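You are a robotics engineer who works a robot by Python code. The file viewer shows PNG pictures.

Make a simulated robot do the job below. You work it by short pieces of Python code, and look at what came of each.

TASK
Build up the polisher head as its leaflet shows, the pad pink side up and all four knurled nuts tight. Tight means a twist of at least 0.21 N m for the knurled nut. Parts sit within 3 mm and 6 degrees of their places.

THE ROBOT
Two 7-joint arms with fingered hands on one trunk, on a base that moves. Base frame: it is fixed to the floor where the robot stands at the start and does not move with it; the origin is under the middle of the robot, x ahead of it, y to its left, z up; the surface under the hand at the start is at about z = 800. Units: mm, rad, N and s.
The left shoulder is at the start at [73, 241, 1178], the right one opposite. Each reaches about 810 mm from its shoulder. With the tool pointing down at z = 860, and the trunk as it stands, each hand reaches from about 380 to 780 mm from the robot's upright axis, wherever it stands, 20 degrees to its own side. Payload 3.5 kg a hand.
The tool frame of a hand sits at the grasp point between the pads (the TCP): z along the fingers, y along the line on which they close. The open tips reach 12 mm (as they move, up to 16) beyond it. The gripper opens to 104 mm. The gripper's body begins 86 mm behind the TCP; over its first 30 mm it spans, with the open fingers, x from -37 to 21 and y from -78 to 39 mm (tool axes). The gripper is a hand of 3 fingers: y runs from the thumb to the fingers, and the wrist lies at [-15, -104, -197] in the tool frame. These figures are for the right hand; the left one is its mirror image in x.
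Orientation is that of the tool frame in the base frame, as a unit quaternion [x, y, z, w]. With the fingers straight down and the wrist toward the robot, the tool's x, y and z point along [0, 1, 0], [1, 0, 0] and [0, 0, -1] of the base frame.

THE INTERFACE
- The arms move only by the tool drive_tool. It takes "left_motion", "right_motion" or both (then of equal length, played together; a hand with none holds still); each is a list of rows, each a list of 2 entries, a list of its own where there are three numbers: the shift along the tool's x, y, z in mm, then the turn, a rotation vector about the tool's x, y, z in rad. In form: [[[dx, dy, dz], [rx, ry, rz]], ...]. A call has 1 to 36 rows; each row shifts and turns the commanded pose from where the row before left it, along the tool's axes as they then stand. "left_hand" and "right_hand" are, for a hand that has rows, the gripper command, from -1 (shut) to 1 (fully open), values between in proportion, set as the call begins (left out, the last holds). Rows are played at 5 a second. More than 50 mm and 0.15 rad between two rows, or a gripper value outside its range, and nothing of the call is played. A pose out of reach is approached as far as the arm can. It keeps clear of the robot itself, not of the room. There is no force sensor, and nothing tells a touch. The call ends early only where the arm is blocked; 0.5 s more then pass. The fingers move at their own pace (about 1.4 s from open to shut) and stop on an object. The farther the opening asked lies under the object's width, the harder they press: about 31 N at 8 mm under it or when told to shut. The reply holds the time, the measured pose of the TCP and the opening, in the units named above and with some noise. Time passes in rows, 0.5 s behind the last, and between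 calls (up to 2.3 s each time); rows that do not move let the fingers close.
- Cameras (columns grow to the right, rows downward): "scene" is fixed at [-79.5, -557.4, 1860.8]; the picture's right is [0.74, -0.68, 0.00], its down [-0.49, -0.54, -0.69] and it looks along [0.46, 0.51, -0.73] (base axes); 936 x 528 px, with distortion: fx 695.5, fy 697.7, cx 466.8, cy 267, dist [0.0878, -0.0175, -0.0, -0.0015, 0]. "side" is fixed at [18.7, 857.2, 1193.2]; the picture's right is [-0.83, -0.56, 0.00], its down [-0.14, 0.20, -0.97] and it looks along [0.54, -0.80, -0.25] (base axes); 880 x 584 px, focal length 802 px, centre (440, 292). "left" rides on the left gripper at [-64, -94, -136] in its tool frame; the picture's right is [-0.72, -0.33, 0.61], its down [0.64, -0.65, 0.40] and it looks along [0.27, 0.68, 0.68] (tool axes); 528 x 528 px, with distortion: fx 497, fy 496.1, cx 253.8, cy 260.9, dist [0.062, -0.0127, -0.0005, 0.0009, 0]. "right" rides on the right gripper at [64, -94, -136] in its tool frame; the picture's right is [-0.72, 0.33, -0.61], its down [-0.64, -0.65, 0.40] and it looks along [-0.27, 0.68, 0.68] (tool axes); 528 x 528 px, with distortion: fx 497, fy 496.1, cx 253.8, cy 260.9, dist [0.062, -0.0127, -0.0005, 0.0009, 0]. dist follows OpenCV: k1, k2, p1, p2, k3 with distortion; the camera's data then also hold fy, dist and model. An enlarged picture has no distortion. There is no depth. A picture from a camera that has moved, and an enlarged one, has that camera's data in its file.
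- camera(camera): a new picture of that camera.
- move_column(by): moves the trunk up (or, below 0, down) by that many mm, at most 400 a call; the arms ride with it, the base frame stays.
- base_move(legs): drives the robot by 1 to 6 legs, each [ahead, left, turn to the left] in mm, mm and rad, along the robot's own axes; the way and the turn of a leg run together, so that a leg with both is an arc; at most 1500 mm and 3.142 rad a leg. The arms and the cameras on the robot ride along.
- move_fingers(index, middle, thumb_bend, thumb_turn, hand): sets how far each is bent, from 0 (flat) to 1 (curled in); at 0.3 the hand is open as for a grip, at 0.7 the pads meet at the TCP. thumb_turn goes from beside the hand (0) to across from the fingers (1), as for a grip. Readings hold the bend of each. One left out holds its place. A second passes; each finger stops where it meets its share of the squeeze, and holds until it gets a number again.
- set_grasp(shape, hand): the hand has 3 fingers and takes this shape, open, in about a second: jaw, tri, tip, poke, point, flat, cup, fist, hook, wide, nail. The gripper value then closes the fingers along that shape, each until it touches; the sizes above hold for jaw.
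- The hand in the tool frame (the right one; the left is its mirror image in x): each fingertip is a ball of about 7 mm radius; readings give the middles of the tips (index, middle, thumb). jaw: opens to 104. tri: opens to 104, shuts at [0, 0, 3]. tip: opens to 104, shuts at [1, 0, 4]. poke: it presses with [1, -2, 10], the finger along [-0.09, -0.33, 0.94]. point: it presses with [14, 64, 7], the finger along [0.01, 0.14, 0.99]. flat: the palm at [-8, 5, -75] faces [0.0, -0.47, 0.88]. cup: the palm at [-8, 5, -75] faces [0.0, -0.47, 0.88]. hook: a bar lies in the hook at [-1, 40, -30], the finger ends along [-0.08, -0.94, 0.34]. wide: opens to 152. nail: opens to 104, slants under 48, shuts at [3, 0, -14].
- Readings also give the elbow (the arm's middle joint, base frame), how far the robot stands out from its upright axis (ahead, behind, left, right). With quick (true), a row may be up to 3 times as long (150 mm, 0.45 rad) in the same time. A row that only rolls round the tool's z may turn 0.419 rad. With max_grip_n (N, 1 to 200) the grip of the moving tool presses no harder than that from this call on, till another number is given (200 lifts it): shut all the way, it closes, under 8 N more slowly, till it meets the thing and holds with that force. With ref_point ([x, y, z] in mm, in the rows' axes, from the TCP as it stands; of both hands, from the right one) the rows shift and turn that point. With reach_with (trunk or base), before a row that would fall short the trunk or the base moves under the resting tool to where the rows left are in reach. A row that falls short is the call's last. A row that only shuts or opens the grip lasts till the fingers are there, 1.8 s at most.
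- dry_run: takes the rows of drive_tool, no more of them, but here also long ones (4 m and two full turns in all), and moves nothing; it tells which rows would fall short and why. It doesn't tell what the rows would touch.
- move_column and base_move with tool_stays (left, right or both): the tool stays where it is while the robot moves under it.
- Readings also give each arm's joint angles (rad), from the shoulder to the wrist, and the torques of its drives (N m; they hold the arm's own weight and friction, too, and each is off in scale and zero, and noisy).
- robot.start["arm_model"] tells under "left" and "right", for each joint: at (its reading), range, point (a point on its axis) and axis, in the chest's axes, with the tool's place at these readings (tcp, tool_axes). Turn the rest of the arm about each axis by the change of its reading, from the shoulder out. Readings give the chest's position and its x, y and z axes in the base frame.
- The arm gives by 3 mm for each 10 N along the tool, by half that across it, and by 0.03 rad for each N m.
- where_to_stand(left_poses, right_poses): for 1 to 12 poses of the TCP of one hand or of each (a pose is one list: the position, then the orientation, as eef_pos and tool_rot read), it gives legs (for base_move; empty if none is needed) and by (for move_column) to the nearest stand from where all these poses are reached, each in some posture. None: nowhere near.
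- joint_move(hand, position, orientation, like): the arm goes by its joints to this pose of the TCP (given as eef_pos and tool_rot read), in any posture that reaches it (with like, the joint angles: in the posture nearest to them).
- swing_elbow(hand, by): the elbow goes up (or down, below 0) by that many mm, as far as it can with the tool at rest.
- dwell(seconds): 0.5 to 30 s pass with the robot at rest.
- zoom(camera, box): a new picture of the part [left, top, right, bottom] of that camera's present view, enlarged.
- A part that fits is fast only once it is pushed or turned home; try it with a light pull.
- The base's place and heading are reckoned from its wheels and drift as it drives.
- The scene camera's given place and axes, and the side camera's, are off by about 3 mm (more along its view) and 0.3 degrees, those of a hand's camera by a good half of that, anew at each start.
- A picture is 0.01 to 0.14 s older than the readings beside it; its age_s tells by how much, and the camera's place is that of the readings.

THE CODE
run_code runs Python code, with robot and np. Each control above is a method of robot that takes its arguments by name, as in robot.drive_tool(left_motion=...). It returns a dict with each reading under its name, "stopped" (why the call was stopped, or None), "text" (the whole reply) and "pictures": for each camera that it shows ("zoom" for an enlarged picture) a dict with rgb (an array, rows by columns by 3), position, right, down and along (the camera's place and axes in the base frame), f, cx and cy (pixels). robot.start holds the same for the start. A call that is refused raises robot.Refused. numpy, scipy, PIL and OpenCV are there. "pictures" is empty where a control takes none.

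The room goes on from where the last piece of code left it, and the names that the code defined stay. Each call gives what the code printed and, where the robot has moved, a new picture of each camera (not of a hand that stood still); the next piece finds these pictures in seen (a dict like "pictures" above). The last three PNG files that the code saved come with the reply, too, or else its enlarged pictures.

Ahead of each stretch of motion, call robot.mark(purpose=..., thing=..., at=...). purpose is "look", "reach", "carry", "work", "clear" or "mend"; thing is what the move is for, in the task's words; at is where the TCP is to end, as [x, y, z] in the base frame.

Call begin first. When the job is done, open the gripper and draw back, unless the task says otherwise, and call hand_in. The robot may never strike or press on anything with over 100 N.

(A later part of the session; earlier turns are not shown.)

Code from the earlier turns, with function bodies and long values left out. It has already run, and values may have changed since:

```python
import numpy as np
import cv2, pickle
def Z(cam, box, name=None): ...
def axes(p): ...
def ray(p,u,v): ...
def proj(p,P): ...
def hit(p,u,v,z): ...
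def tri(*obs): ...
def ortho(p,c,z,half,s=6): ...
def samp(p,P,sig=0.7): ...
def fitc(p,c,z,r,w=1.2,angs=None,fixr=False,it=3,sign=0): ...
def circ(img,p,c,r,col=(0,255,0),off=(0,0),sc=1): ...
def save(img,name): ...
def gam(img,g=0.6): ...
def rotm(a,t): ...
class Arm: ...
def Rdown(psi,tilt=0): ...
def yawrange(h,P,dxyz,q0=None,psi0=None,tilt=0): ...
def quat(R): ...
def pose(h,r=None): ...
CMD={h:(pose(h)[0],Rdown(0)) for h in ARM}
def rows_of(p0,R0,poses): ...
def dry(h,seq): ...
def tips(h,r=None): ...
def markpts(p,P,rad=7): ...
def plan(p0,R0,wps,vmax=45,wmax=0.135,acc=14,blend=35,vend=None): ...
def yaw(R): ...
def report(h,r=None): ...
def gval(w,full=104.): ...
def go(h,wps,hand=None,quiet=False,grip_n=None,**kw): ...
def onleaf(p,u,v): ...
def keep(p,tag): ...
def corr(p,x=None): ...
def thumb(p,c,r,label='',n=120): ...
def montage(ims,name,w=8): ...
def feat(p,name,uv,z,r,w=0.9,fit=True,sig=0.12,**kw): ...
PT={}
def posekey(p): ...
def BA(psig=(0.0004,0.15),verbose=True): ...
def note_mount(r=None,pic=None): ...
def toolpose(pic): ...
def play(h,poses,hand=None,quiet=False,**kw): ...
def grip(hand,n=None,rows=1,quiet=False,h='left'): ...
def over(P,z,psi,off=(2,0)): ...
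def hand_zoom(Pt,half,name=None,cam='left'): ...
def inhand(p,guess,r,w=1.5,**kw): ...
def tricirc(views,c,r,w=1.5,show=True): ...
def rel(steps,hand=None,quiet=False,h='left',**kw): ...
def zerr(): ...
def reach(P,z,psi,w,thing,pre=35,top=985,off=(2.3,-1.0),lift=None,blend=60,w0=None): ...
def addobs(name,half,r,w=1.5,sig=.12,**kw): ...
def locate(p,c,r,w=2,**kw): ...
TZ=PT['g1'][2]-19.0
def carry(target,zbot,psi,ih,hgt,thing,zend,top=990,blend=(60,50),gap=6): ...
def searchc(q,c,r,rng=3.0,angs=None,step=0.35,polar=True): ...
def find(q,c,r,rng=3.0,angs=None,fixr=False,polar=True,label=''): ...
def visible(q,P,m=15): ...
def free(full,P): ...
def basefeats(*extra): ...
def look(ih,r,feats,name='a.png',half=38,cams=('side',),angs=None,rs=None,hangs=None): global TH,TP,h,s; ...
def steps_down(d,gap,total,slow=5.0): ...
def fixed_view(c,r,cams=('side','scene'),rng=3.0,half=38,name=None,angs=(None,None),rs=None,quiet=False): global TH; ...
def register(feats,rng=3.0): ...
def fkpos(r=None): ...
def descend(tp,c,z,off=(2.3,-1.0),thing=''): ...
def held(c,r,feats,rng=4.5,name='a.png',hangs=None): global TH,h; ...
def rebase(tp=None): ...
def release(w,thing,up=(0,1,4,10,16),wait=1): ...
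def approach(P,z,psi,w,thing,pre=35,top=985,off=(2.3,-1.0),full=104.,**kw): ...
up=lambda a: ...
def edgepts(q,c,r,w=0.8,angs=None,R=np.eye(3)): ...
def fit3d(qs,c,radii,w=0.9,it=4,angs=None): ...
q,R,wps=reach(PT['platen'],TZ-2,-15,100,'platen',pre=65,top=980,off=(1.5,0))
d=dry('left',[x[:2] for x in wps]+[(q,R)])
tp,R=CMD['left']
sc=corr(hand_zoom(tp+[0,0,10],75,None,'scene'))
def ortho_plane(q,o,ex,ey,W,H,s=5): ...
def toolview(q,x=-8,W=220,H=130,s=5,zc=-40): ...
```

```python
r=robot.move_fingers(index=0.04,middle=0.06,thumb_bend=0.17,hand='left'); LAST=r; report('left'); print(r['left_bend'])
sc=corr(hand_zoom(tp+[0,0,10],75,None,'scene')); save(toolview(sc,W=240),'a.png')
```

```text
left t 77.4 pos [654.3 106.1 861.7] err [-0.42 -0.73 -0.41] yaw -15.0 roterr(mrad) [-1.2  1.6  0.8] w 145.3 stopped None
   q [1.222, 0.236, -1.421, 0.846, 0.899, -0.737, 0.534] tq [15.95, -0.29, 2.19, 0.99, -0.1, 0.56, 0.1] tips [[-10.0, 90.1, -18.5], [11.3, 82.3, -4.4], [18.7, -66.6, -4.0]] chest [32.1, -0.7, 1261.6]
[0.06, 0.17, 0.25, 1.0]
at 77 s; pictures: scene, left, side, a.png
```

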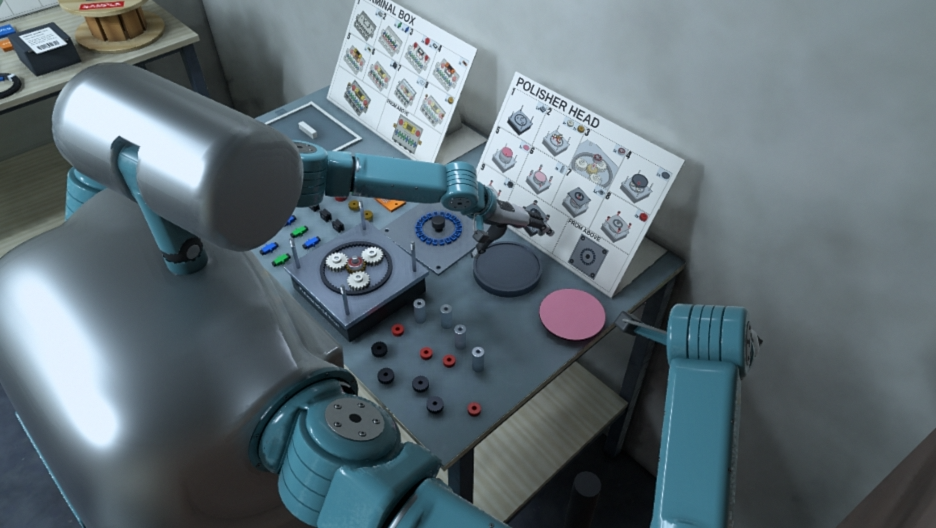

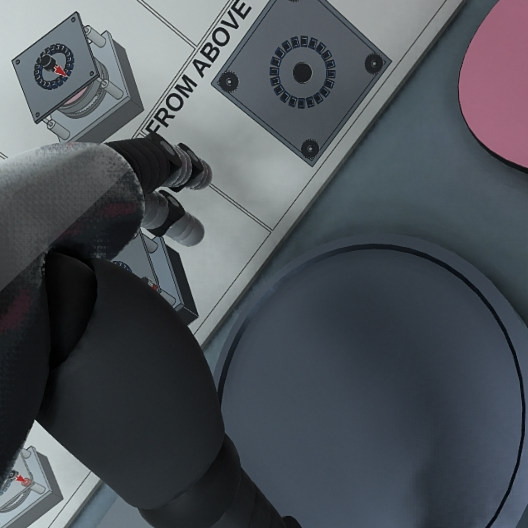

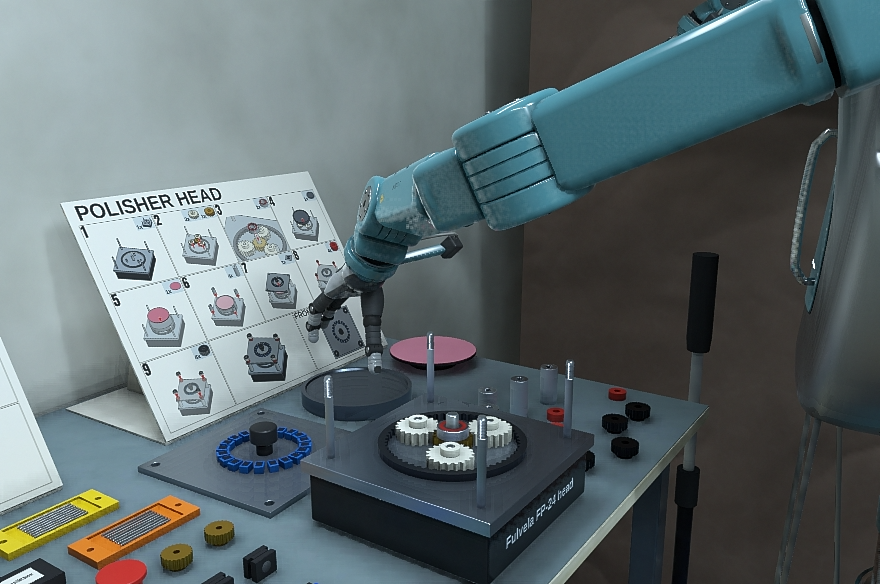

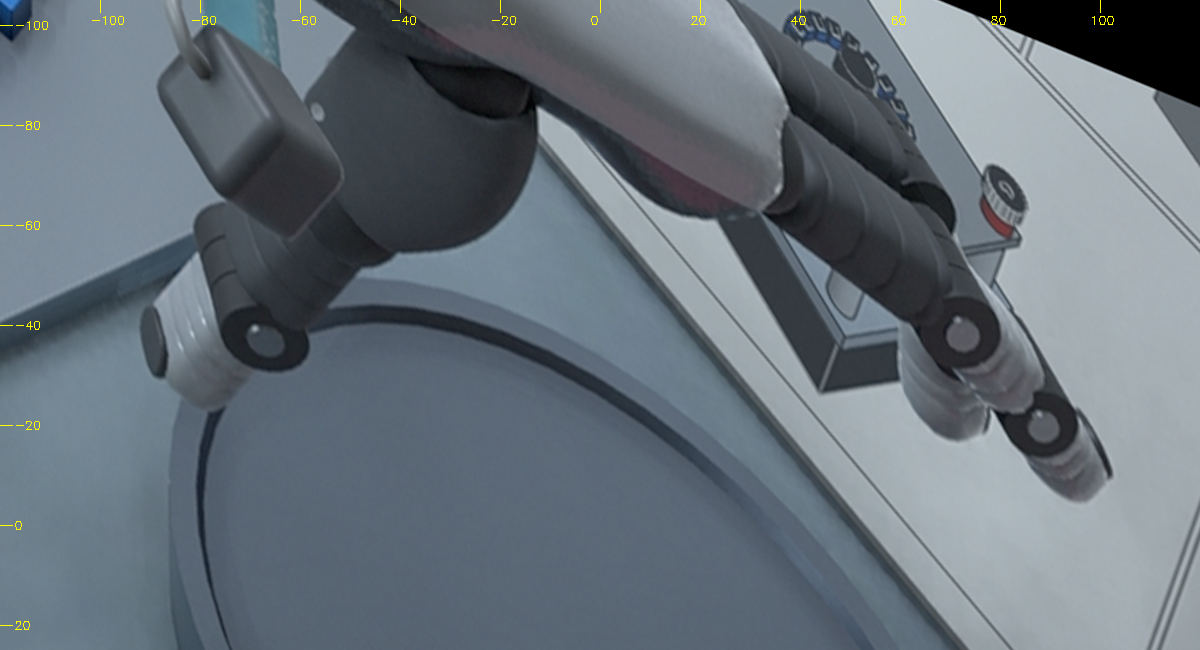

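```python
r=robot.set_grasp(shape='wide',hand='left'); LAST=r; report('left')
TH=[]; t=register({'platen':(PT['platen'],71),'pad':(PT['pad'],63)}); h=hand_zoom(PT['platen'],80); tp=toolpose(h)[0]+t; print(tp,pose('left')[0],PT['platen'])
tp=(tp+pose('left')[0])/2
descend(tp,PT['platen'],PT['platen'][2]-15.0,off=(1.3,1.5),thing='platen')
report('left')
sc=corr(hand_zoom(CMD['left'][0]+[0,0,20],75,None,'scene')); s=corr(hand_zoom(CMD['left'][0]+[0,0,20],65,'b.png','side')); save(gam(sc['rgb'],.7),'a.png')
```

```text
left t 78.3 pos [654.3 106.  861.7] err [-0.42 -0.83 -0.41] yaw -15.0 roterr(mrad) [-1.2  1.6  0.8] w 151.7 stopped None
   q [1.222, 0.236, -1.421, 0.846, 0.899, -0.737, 0.534] tq [16.05, -0.2, 2.02, 1.07, -0.1, 0.61, 0.06] tips [[-6.4, 81.4, -14.2], [9.9, 83.5, -13.2], [0.3, -83.9, -15.5]] chest [32.1, -0.7, 1261.6]
register [-0.46  0.22 -0.43] [('platen', 0.01, 0.09), ('pad', 0.24, 0.08)]
[654.63 107.8  862.05] [654.3 106.  861.7] [654.31 107.58 819.83]
descend by [ -1.94  -0.19 -57.05]
left t 79.7 pos [652.1 106.5 804.7] err [-0.43 -0.21 -0.13] yaw -15.0 roterr(mrad) [-1.2  1.6  0.8] w 151.7 stopped None
   q [1.14, 0.096, -1.395, 0.548, 0.955, -0.574, 0.372] tq [15.33, -0.44, 0.81, 1.28, -0.07, 0.62, 0.14] tips [[-6.4, 81.4, -14.2], [9.9, 83.5, -13.2], [0.3, -83.9, -15.5]] chest [32.0, -0.6, 1261.6]
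at 80 s; pictures: scene, left, side, b.png, a.png
```

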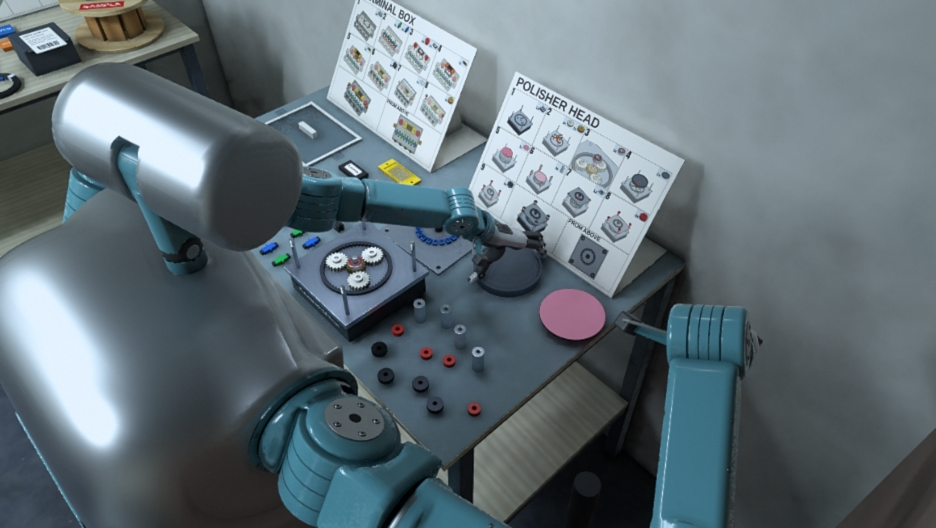

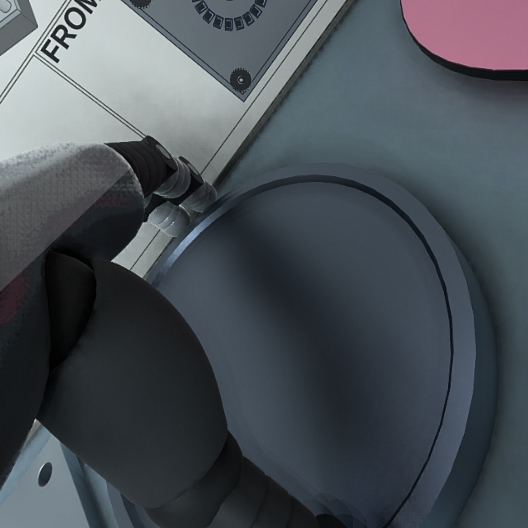

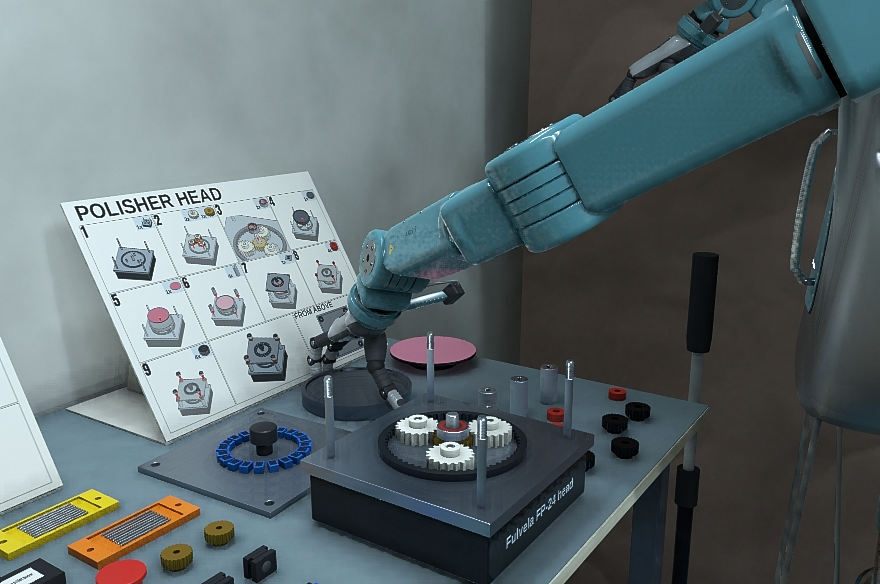

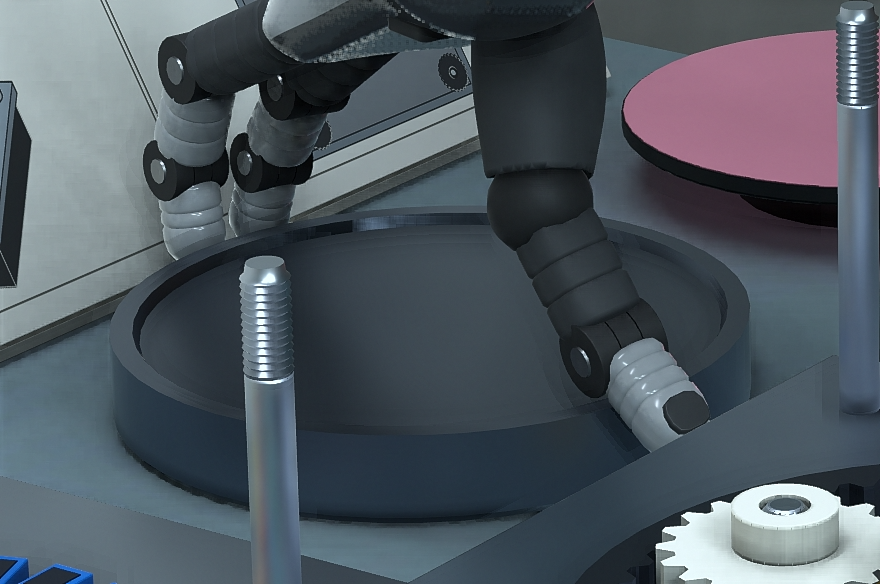

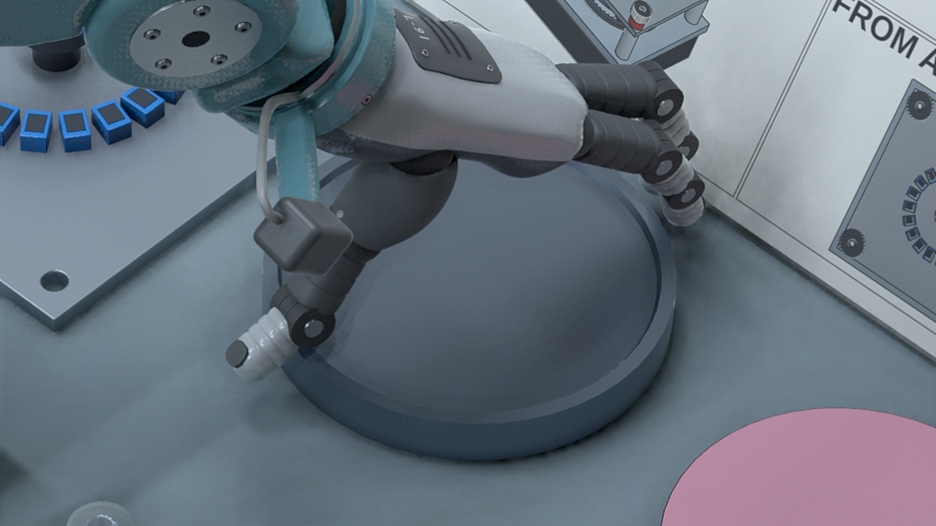

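```python
rel([(0,0,-0.5),(0,0,-1),(0,0,-0.5),(0,0,0),(0,0,0)],hand=-1,max_grip_n=25); print(LAST['left_bend'])
sc=corr(hand_zoom(CMD['left'][0]+[0,0,20],70,None,'scene')); s=corr(hand_zoom(CMD['left'][0]+[0,0,20],60,'b.png','side')); save(gam(sc['rgb'],.7),'a.png')
TH=[]; print(fit3d([sc,s],PT['platen'],[65.3,71],w=2,it=6))
```

```text
left t 81.5 pos [651.3 103.7 807.9] err [-1.23 -3.01  5.07] yaw -15.1 roterr(mrad) [ 0.6 15.6 -2. ] w 138.8 stopped None
   q [1.148, 0.089, -1.389, 0.538, 0.974, -0.595, 0.353] tq [9.14, -0.06, -0.21, 0.61, 0.0, -0.23, -0.04] tips [[-6.1, 73.0, -8.3], [10.5, 73.7, -4.3], [-0.6, -79.4, -9.9]] chest [31.9, -0.9, 1261.7]
[0.21, 0.22, 0.0, 1.0]
(array([652.43, 107.2 , 819.74]), array([ 0., -0.,  1.]), array([65.86, 70.89]), np.float64(0.12288263026622764))
at 81 s; pictures: scene, left, side, b.png, a.png
```

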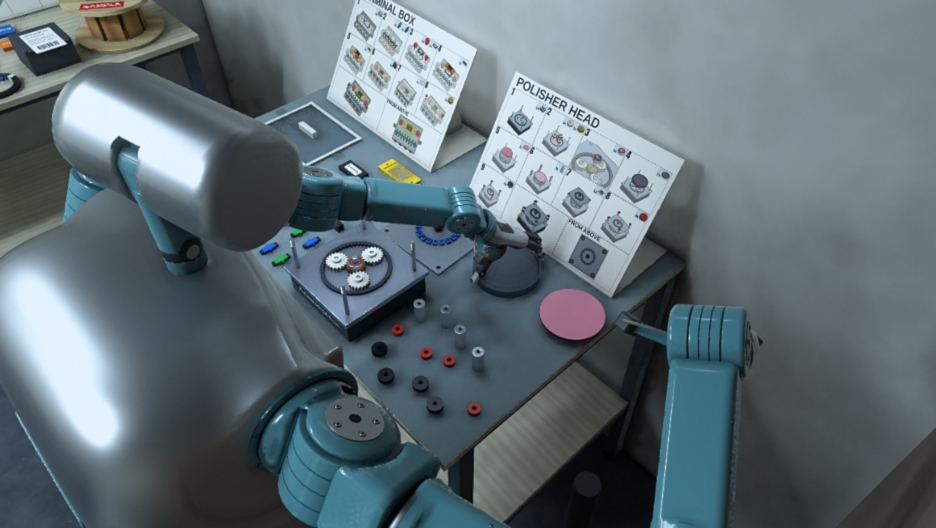

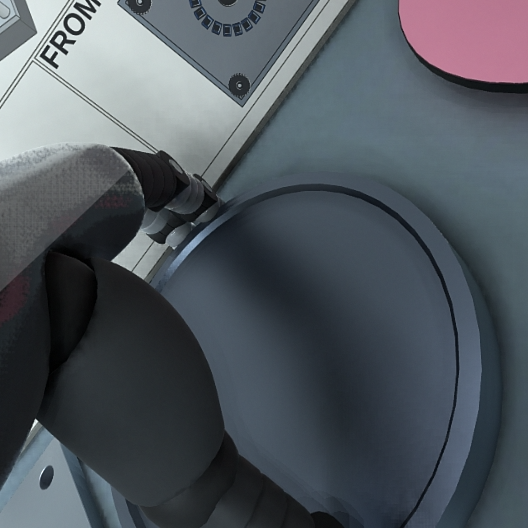

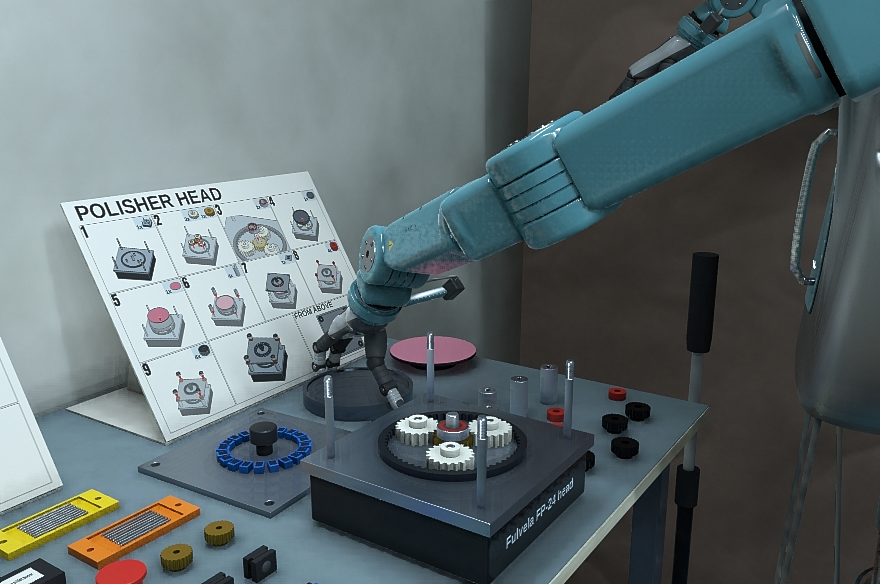

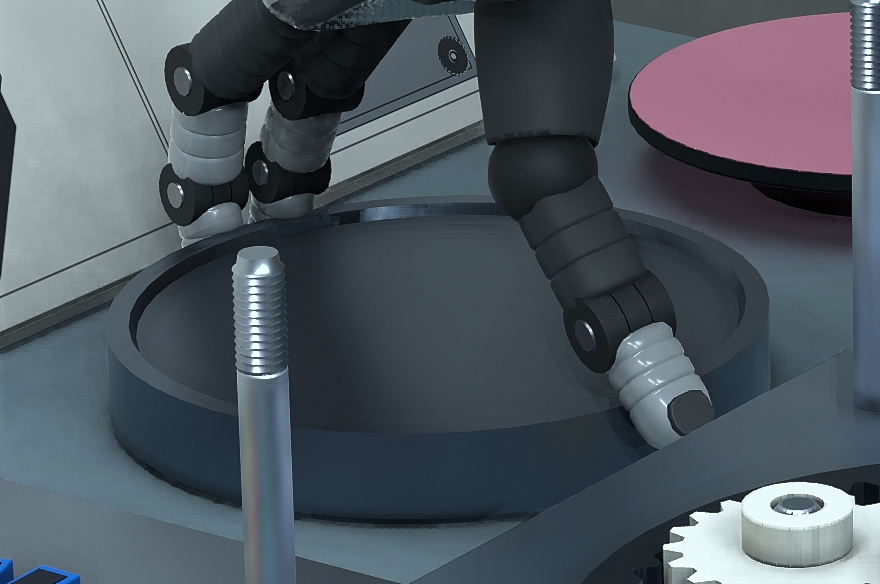

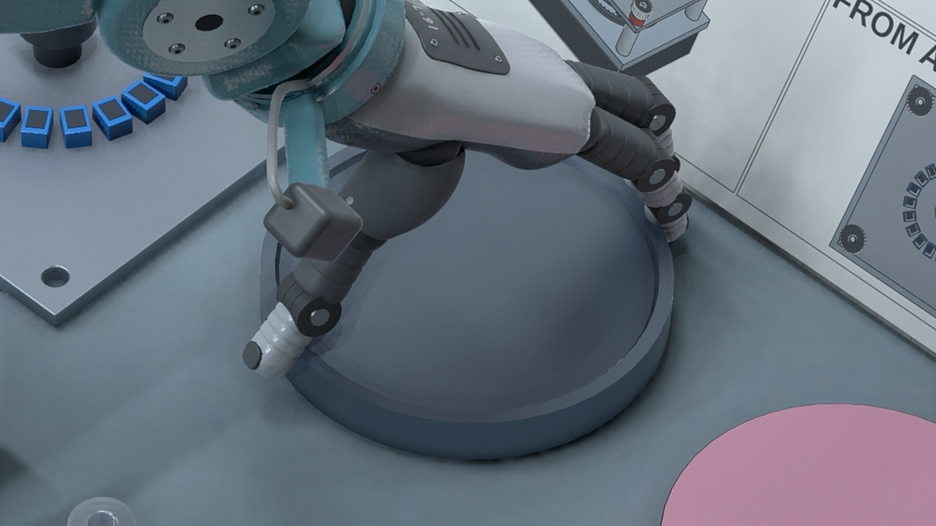

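```python
robot.mark(purpose='carry',thing='platen',at=[399,272,892])
rel([(0,0,2),(0,0,3),(0,0,3),(0,0,2),(0,0,1)],hand=-1,max_grip_n=200); print(LAST['left_bend'])
def platen_view(c,name='a.png',radii=(65.8,70.9),half=70,w=2.5,angs=None):
    sc=corr(hand_zoom(np.array(c)+[0,0,10],half,None,'scene')); s=corr(hand_zoom(np.array(c)+[0,0,5],half*.85,None,'side'))
    x=fit3d([sc,s],np.array(c,float),list(radii),w=w,it=7,angs=angs); print(x[0],x[1].round(3).tolist(),x[2],round(x[3],2))
    ims=[]
    for q in (s,sc):
        img=gam(q['rgb'],.7).copy(); th=np.linspace(0,2*np.pi,37); a=np.cross([0,1.,0],x[1]); a/=np.linalg.norm(a); b=np.cross(x[1],a)
        for uv in proj(q,x[0]+x[2][-1]*(np.outer(np.cos(th),a)+np.outer(np.sin(th),b))): cv2.circle(img,tuple(np.round(uv-.5).astype(int)),1,(0,255,0),-1)
        H,W=img.shape[:2]; ims.append(cv2.resize(img,(int(W*440/H),440),interpolation=cv2.INTER_AREA))
    save(np.hstack(ims),name); return x
x=platen_view([652.5,107.5,824])
```

```text
left t 83.0 pos [653.  102.3 826.3] err [ 0.47 -4.41 12.47] yaw -15.1 roterr(mrad) [ 1.  18.4 -2. ] w 99.2 stopped None
   q [1.173, 0.122, -1.389, 0.616, 0.953, -0.649, 0.396] tq [1.58, 0.32, -1.92, -0.26, 0.41, -1.39, -0.15] tips [[-4.8, 55.7, 1.0], [10.5, 56.9, 2.0], [-0.2, -54.8, 1.6]] chest [30.7, -1.1, 1261.6]
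[0.34, 0.32, 0.36, 0.98]
[652.58 109.08 824.42] [-0.014, -0.001, 1.0] [66.43 71.59] 0.34
at 83 s; pictures: scene, left, side, a.png
```

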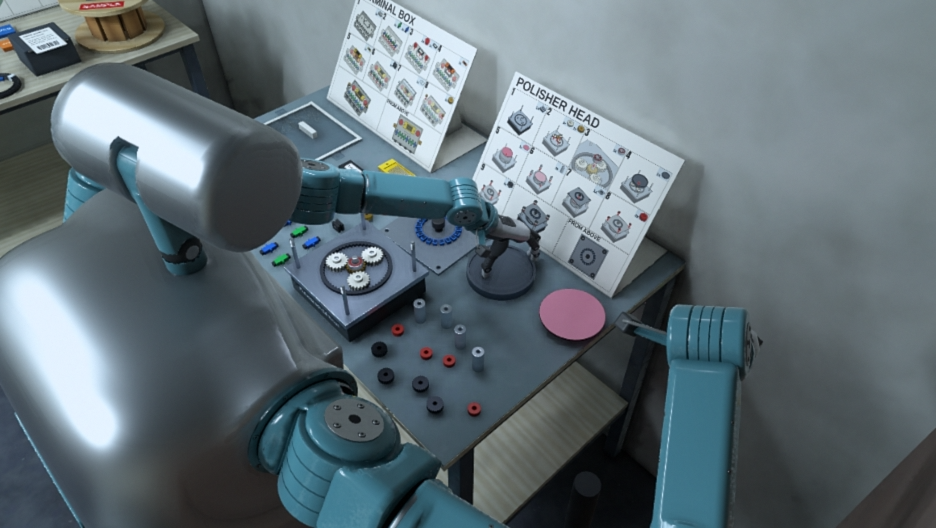

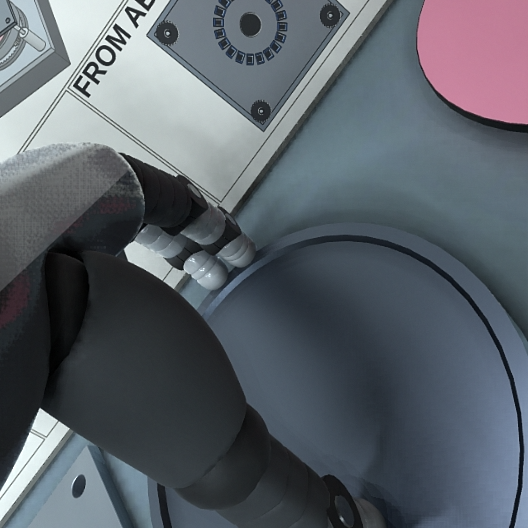

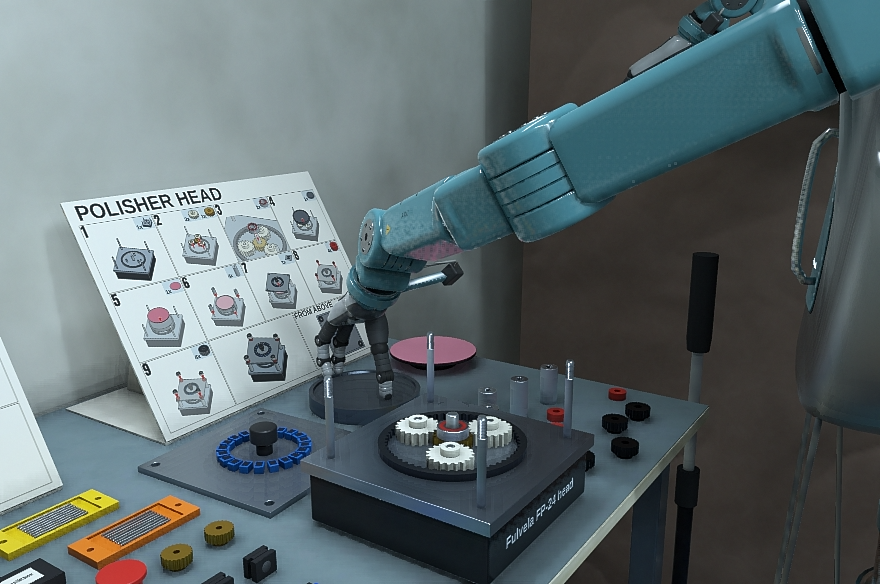

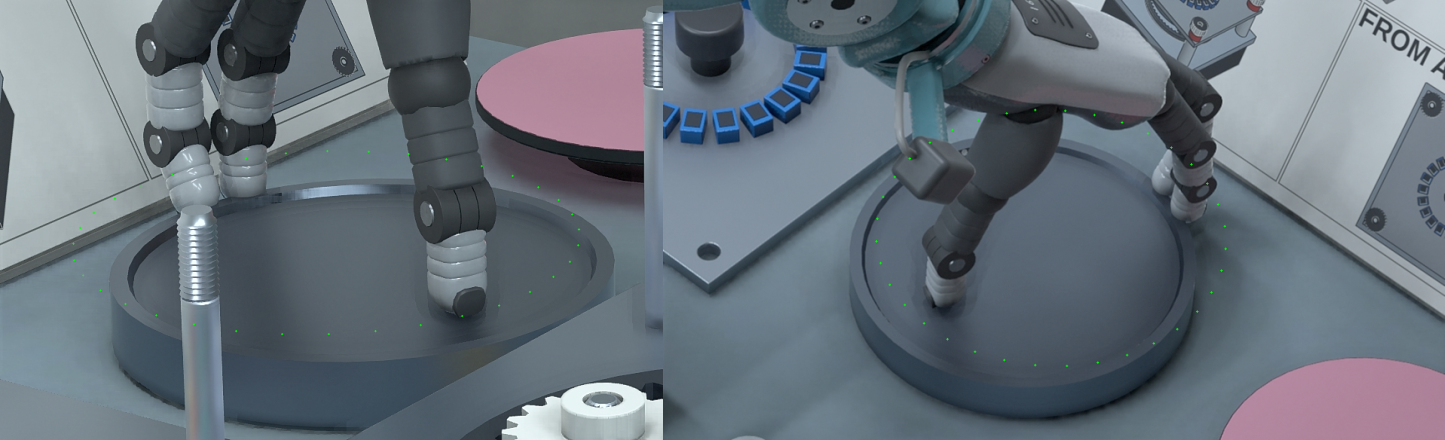

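```python
robot.mark(purpose='mend',thing='platen',at=[640,110,850])
rel([(0,0,12),(0,0,12),(0,0,8),(0,0,4)],hand=gval(104,152),max_grip_n=20); print(LAST['left_bend'])
x=platen_view([637,111,819.8],w=4)
```

```text
left t 84.4 pos [653.  105.4 850.6] err [ 0.47 -1.31  0.77] yaw -15.0 roterr(mrad) [-2.8  0.4  0.8] w 96.3 stopped None
   q [1.19, 0.218, -1.388, 0.819, 0.869, -0.724, 0.518] tq [15.5, -0.72, 1.99, 0.84, 0.0, 0.7, 0.04] tips [[-5.8, 56.6, 2.3], [10.1, 59.1, 4.5], [-0.6, -59.2, 0.4]] chest [31.9, -0.7, 1261.2]
[0.31, 0.3, 0.35, 0.97]
[638.35 110.85 819.76] [-0.0, -0.0, 1.0] [65.87 70.9 ] 0.1
at 85 s; pictures: scene, left, side, a.png
```

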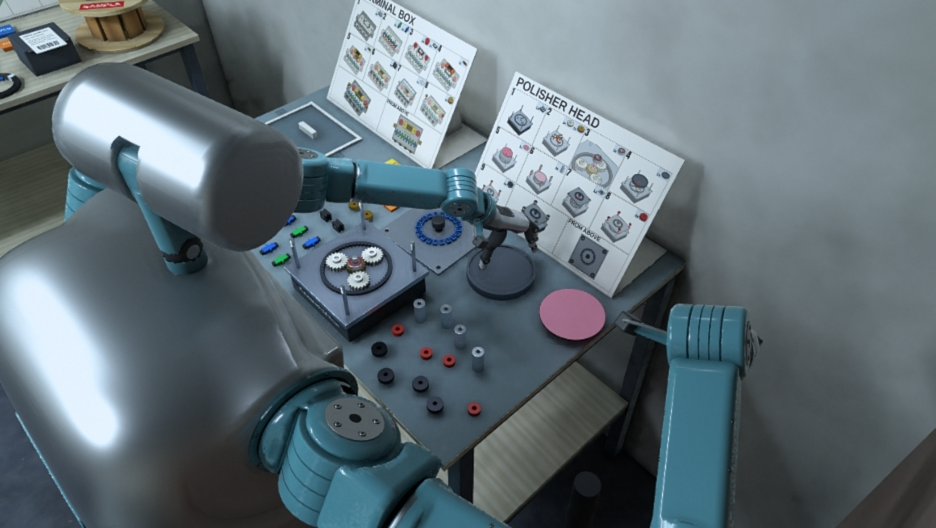

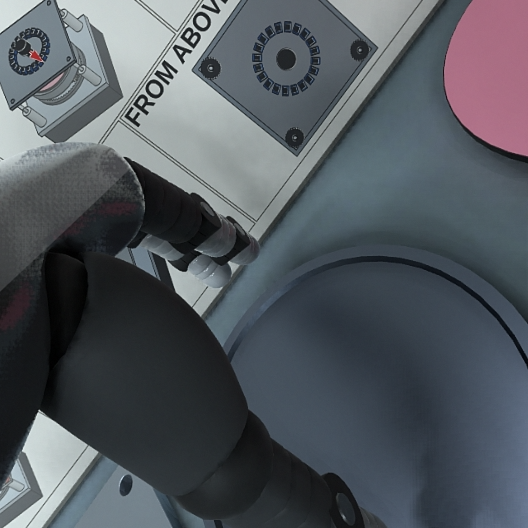

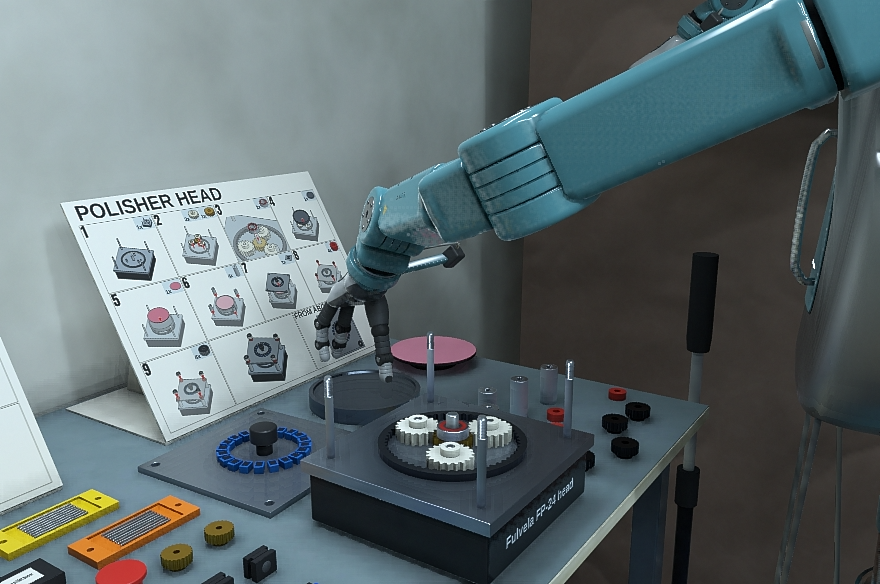

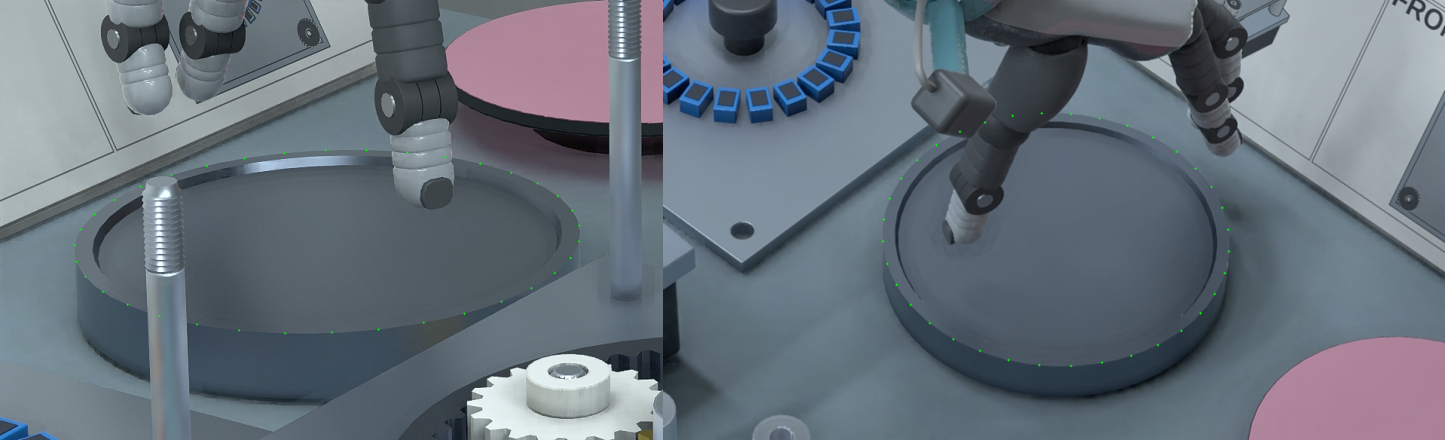

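```python
PT['platen']=np.array([638.35,110.85,819.8])
r=robot.move_fingers(index=0.0,middle=0.0,hand='left'); LAST=r; report('left'); print(r['left_bend'])
rebase(); tp=CMD['left'][0]
sc=corr(hand_zoom(tp+[15,0,10],75,None,'scene')); s=corr(hand_zoom(tp+[20,0,20],65,'b.png','side')); save(toolview(sc,W=250),'a.png')
```

```text
left t 88.2 pos [652.9 105.  850.2] err [ 0.37 -1.71  0.37] yaw -15.0 roterr(mrad) [-2.8  0.4  0.8] w 116.4 stopped None
   q [1.19, 0.216, -1.389, 0.817, 0.871, -0.723, 0.518] tq [15.96, -0.49, 2.09, 1.22, -0.11, 0.63, 0.07] tips [[-9.0, 70.5, -2.6], [10.7, 94.8, -10.8], [-0.3, -60.0, 1.6]] chest [31.9, -0.7, 1261.2]
[0.2, 0.08, 0.14, 1.0]
at 88 s; pictures: scene, left, side, b.png, a.png
```

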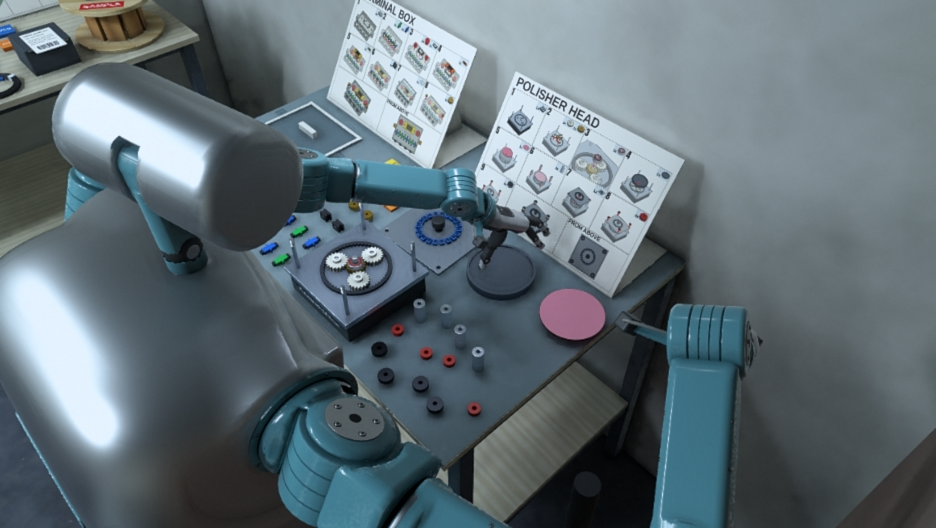

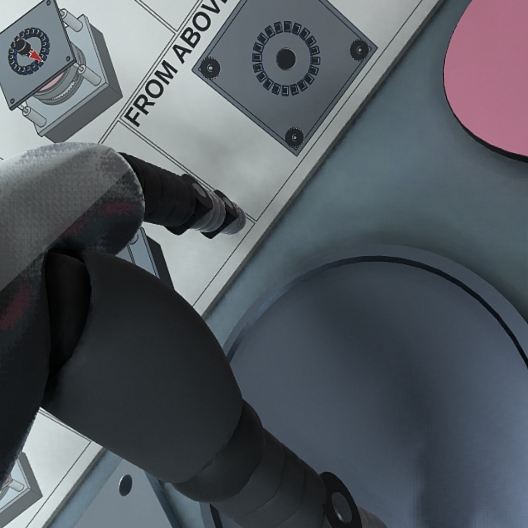

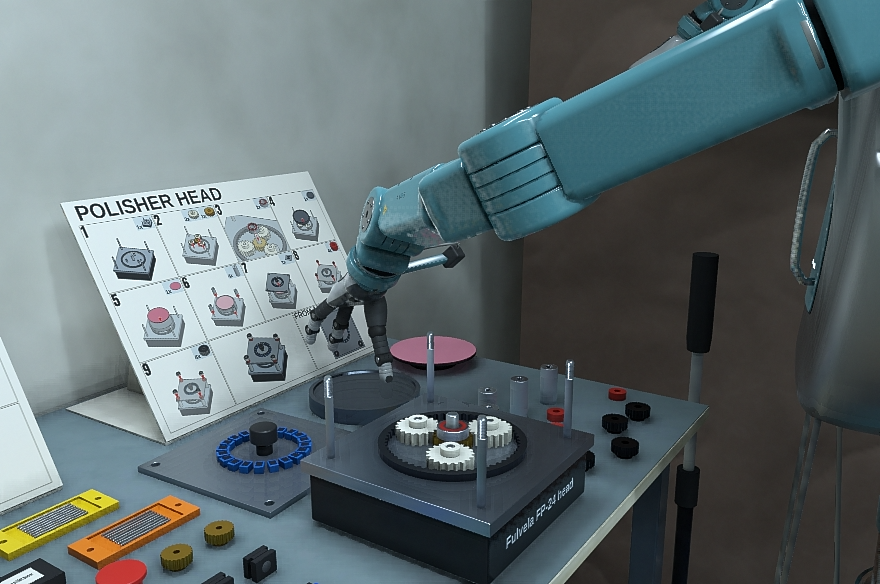

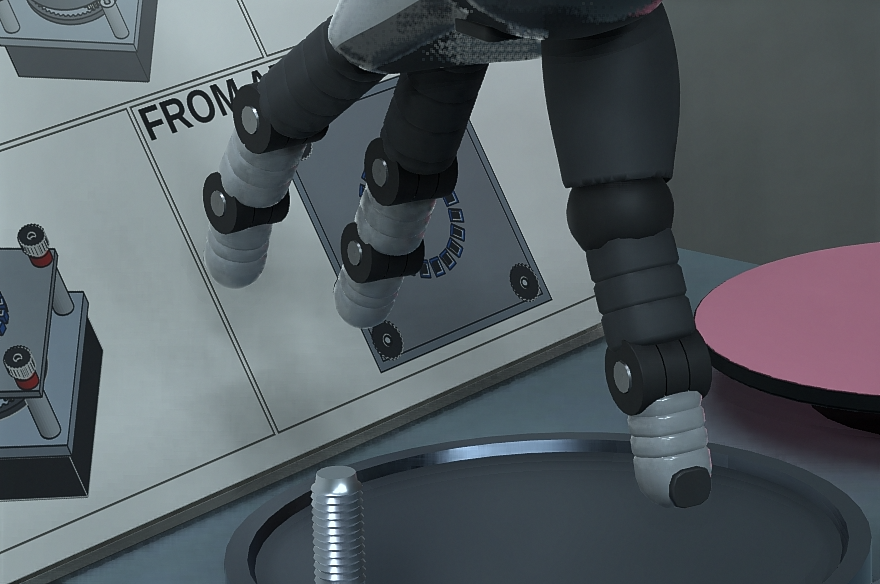

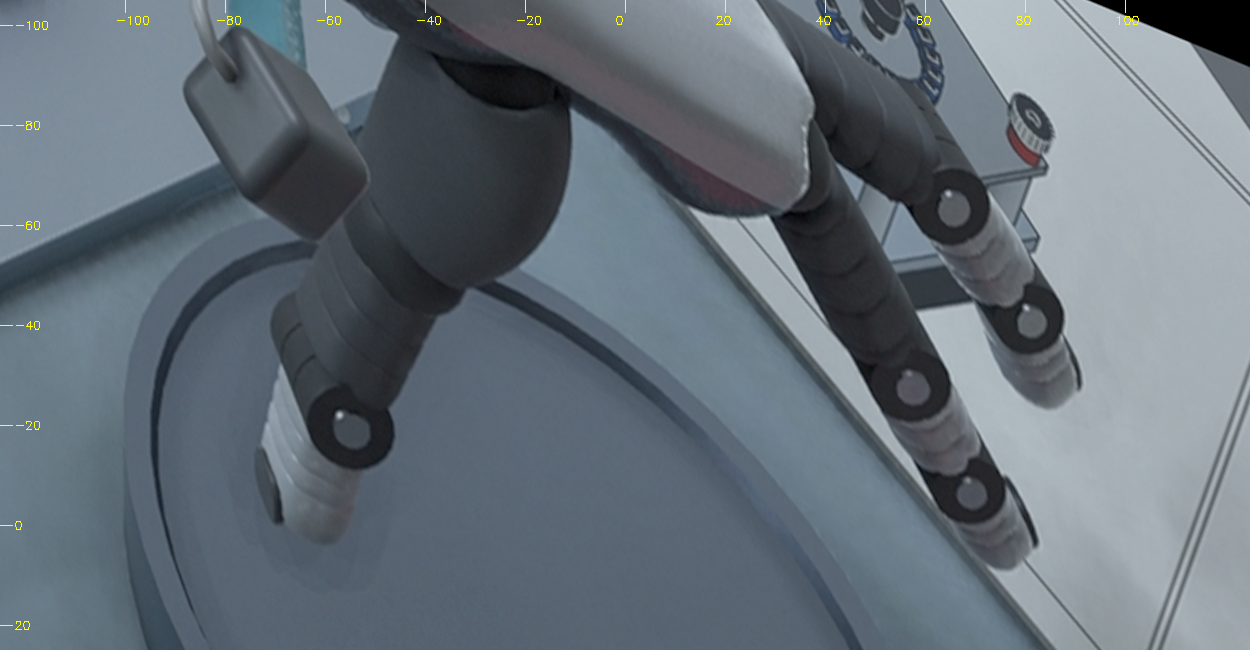

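```python
r=robot.move_fingers(index=0.0,middle=0.0,hand='left'); LAST=r; report('left'); print(r['left_bend']); print(r['text'][-700:])
sc=corr(hand_zoom(tp+[15,0,10],75,None,'scene')); save(toolview(sc,W=250,s=4),'a.png')
```

```text
left t 89.6 pos [652.9 105.  850.2] err [ 0.36 -0.49  0.26] yaw -15.0 roterr(mrad) [-2.8  0.4  0.8] w 129.7 stopped None
   q [1.19, 0.216, -1.389, 0.817, 0.871, -0.723, 0.518] tq [16.01, -0.25, 1.97, 1.23, -0.07, 0.6, 0.06] tips [[-10.7, 84.8, -12.0], [10.6, 105.8, -19.3], [0.1, -59.4, 1.0]] chest [31.9, -0.7, 1261.2]
[0.1, 0.0, 0.32, 1.0]
-0.07, 0.6, 0.06]
left_elbow: [322.3, 278.0, 1130.2]
right_eef_pos: [468.5, -400.4, 1131.6]
right_tool_rot: [0.707, 0.707, 0.0, 0.0]
right_gripper_width: 103.4
right_shape: jaw
right_bend: [0.3, 0.3, 0.3, 0.97]
right_fingertips: [[6.4, 58.0, 2.2], [-10.5, 59.2, 3.8], [0.6, -59.2, 2.1]]
right_joint angles: [1.176, 1.395, -0.794, 1.991, 1.278, -1.326, 0.56]
right_joint torques: [5.74, 3.67, 8.05, 1.48, -0.47, 0.57, 0.03]
right_elbow: [124.3, -533.9, 1244.0]
trunk travel left (down, up): [-355.0, 399.0]
robot x, y, heading: [-0.9, 0.7, 0.003]
stands out: [770.0, 240.0, 348.0, 602.0]
chest position: [31.9, -0.7, 1261.2]
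chest axes: [[0.9962, 0.0, -0.0874], [0.0, 1.0, 0.0], [0.0874, 0.0, 0.9962]]
at 90 s; pictures: scene, left, side, a.png
```

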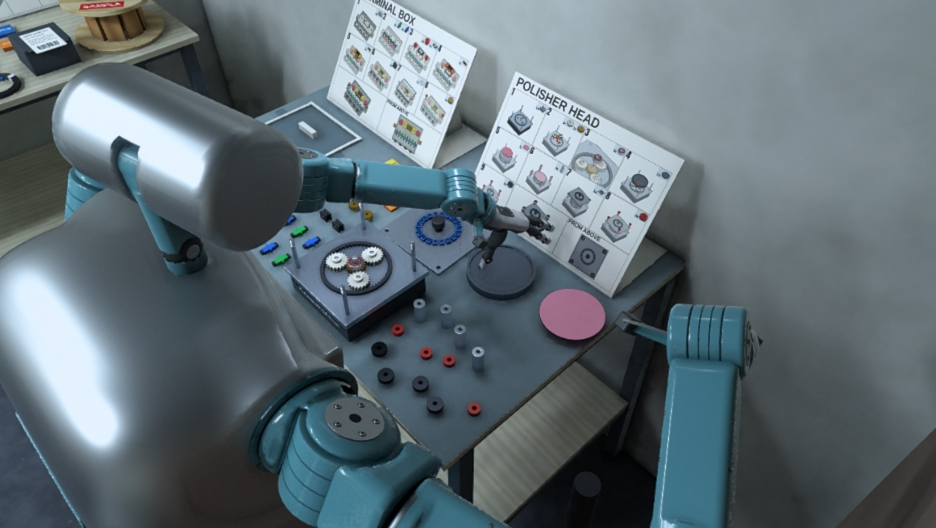

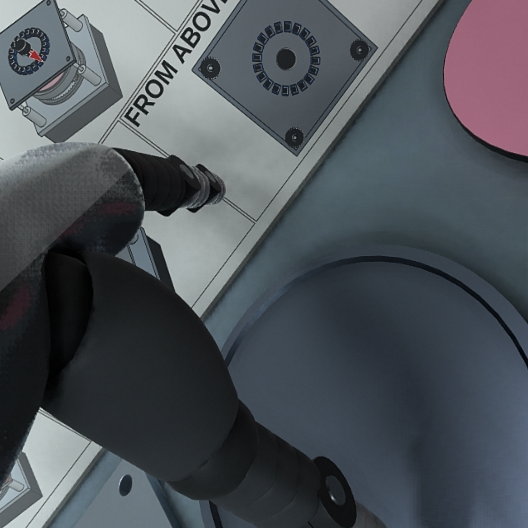

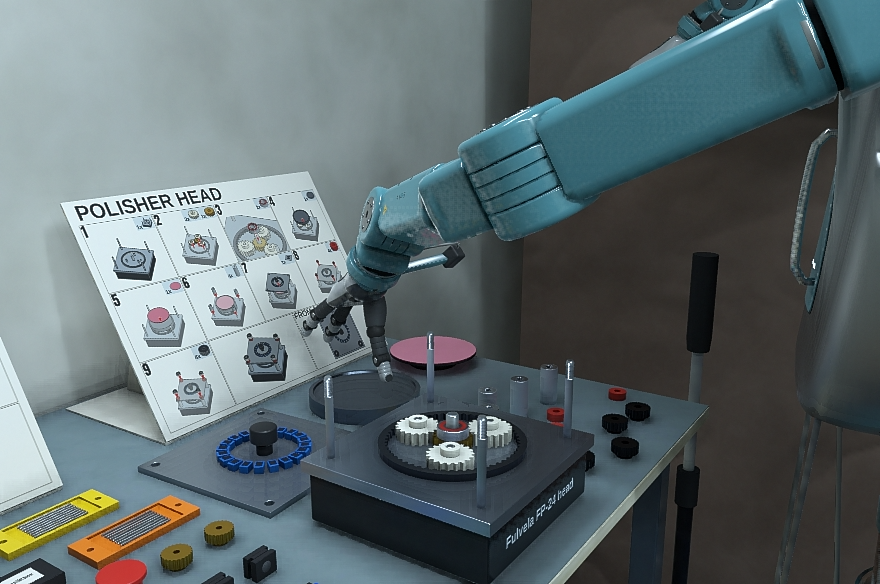

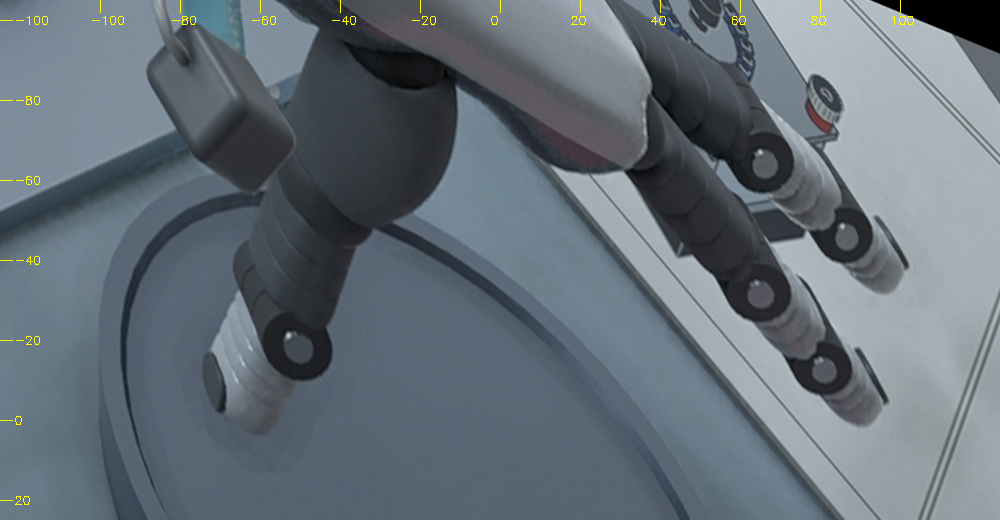

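```python
r=robot.dwell(seconds=2); LAST=r; report('left'); print(r['left_bend'])
sc=corr(hand_zoom(tp+[15,0,10],75,None,'scene')); save(toolview(sc,W=250,s=4),'a.png')
```

```text
left t 91.6 pos [652.9 105.  850.2] err [ 0.36 -0.49  0.26] yaw -15.0 roterr(mrad) [-2.8  0.4  0.8] w 138.1 stopped None
   q [1.19, 0.216, -1.389, 0.817, 0.871, -0.723, 0.518] tq [15.91, -0.43, 1.97, 1.32, -0.08, 0.62, 0.07] tips [[-11.4, 92.4, -19.4], [10.6, 105.8, -19.3], [0.1, -59.4, 1.0]] chest [31.9, -0.7, 1261.2]
[0.02, 0.0, 0.32, 1.0]
at 92 s; pictures: scene, left, side, a.png
```

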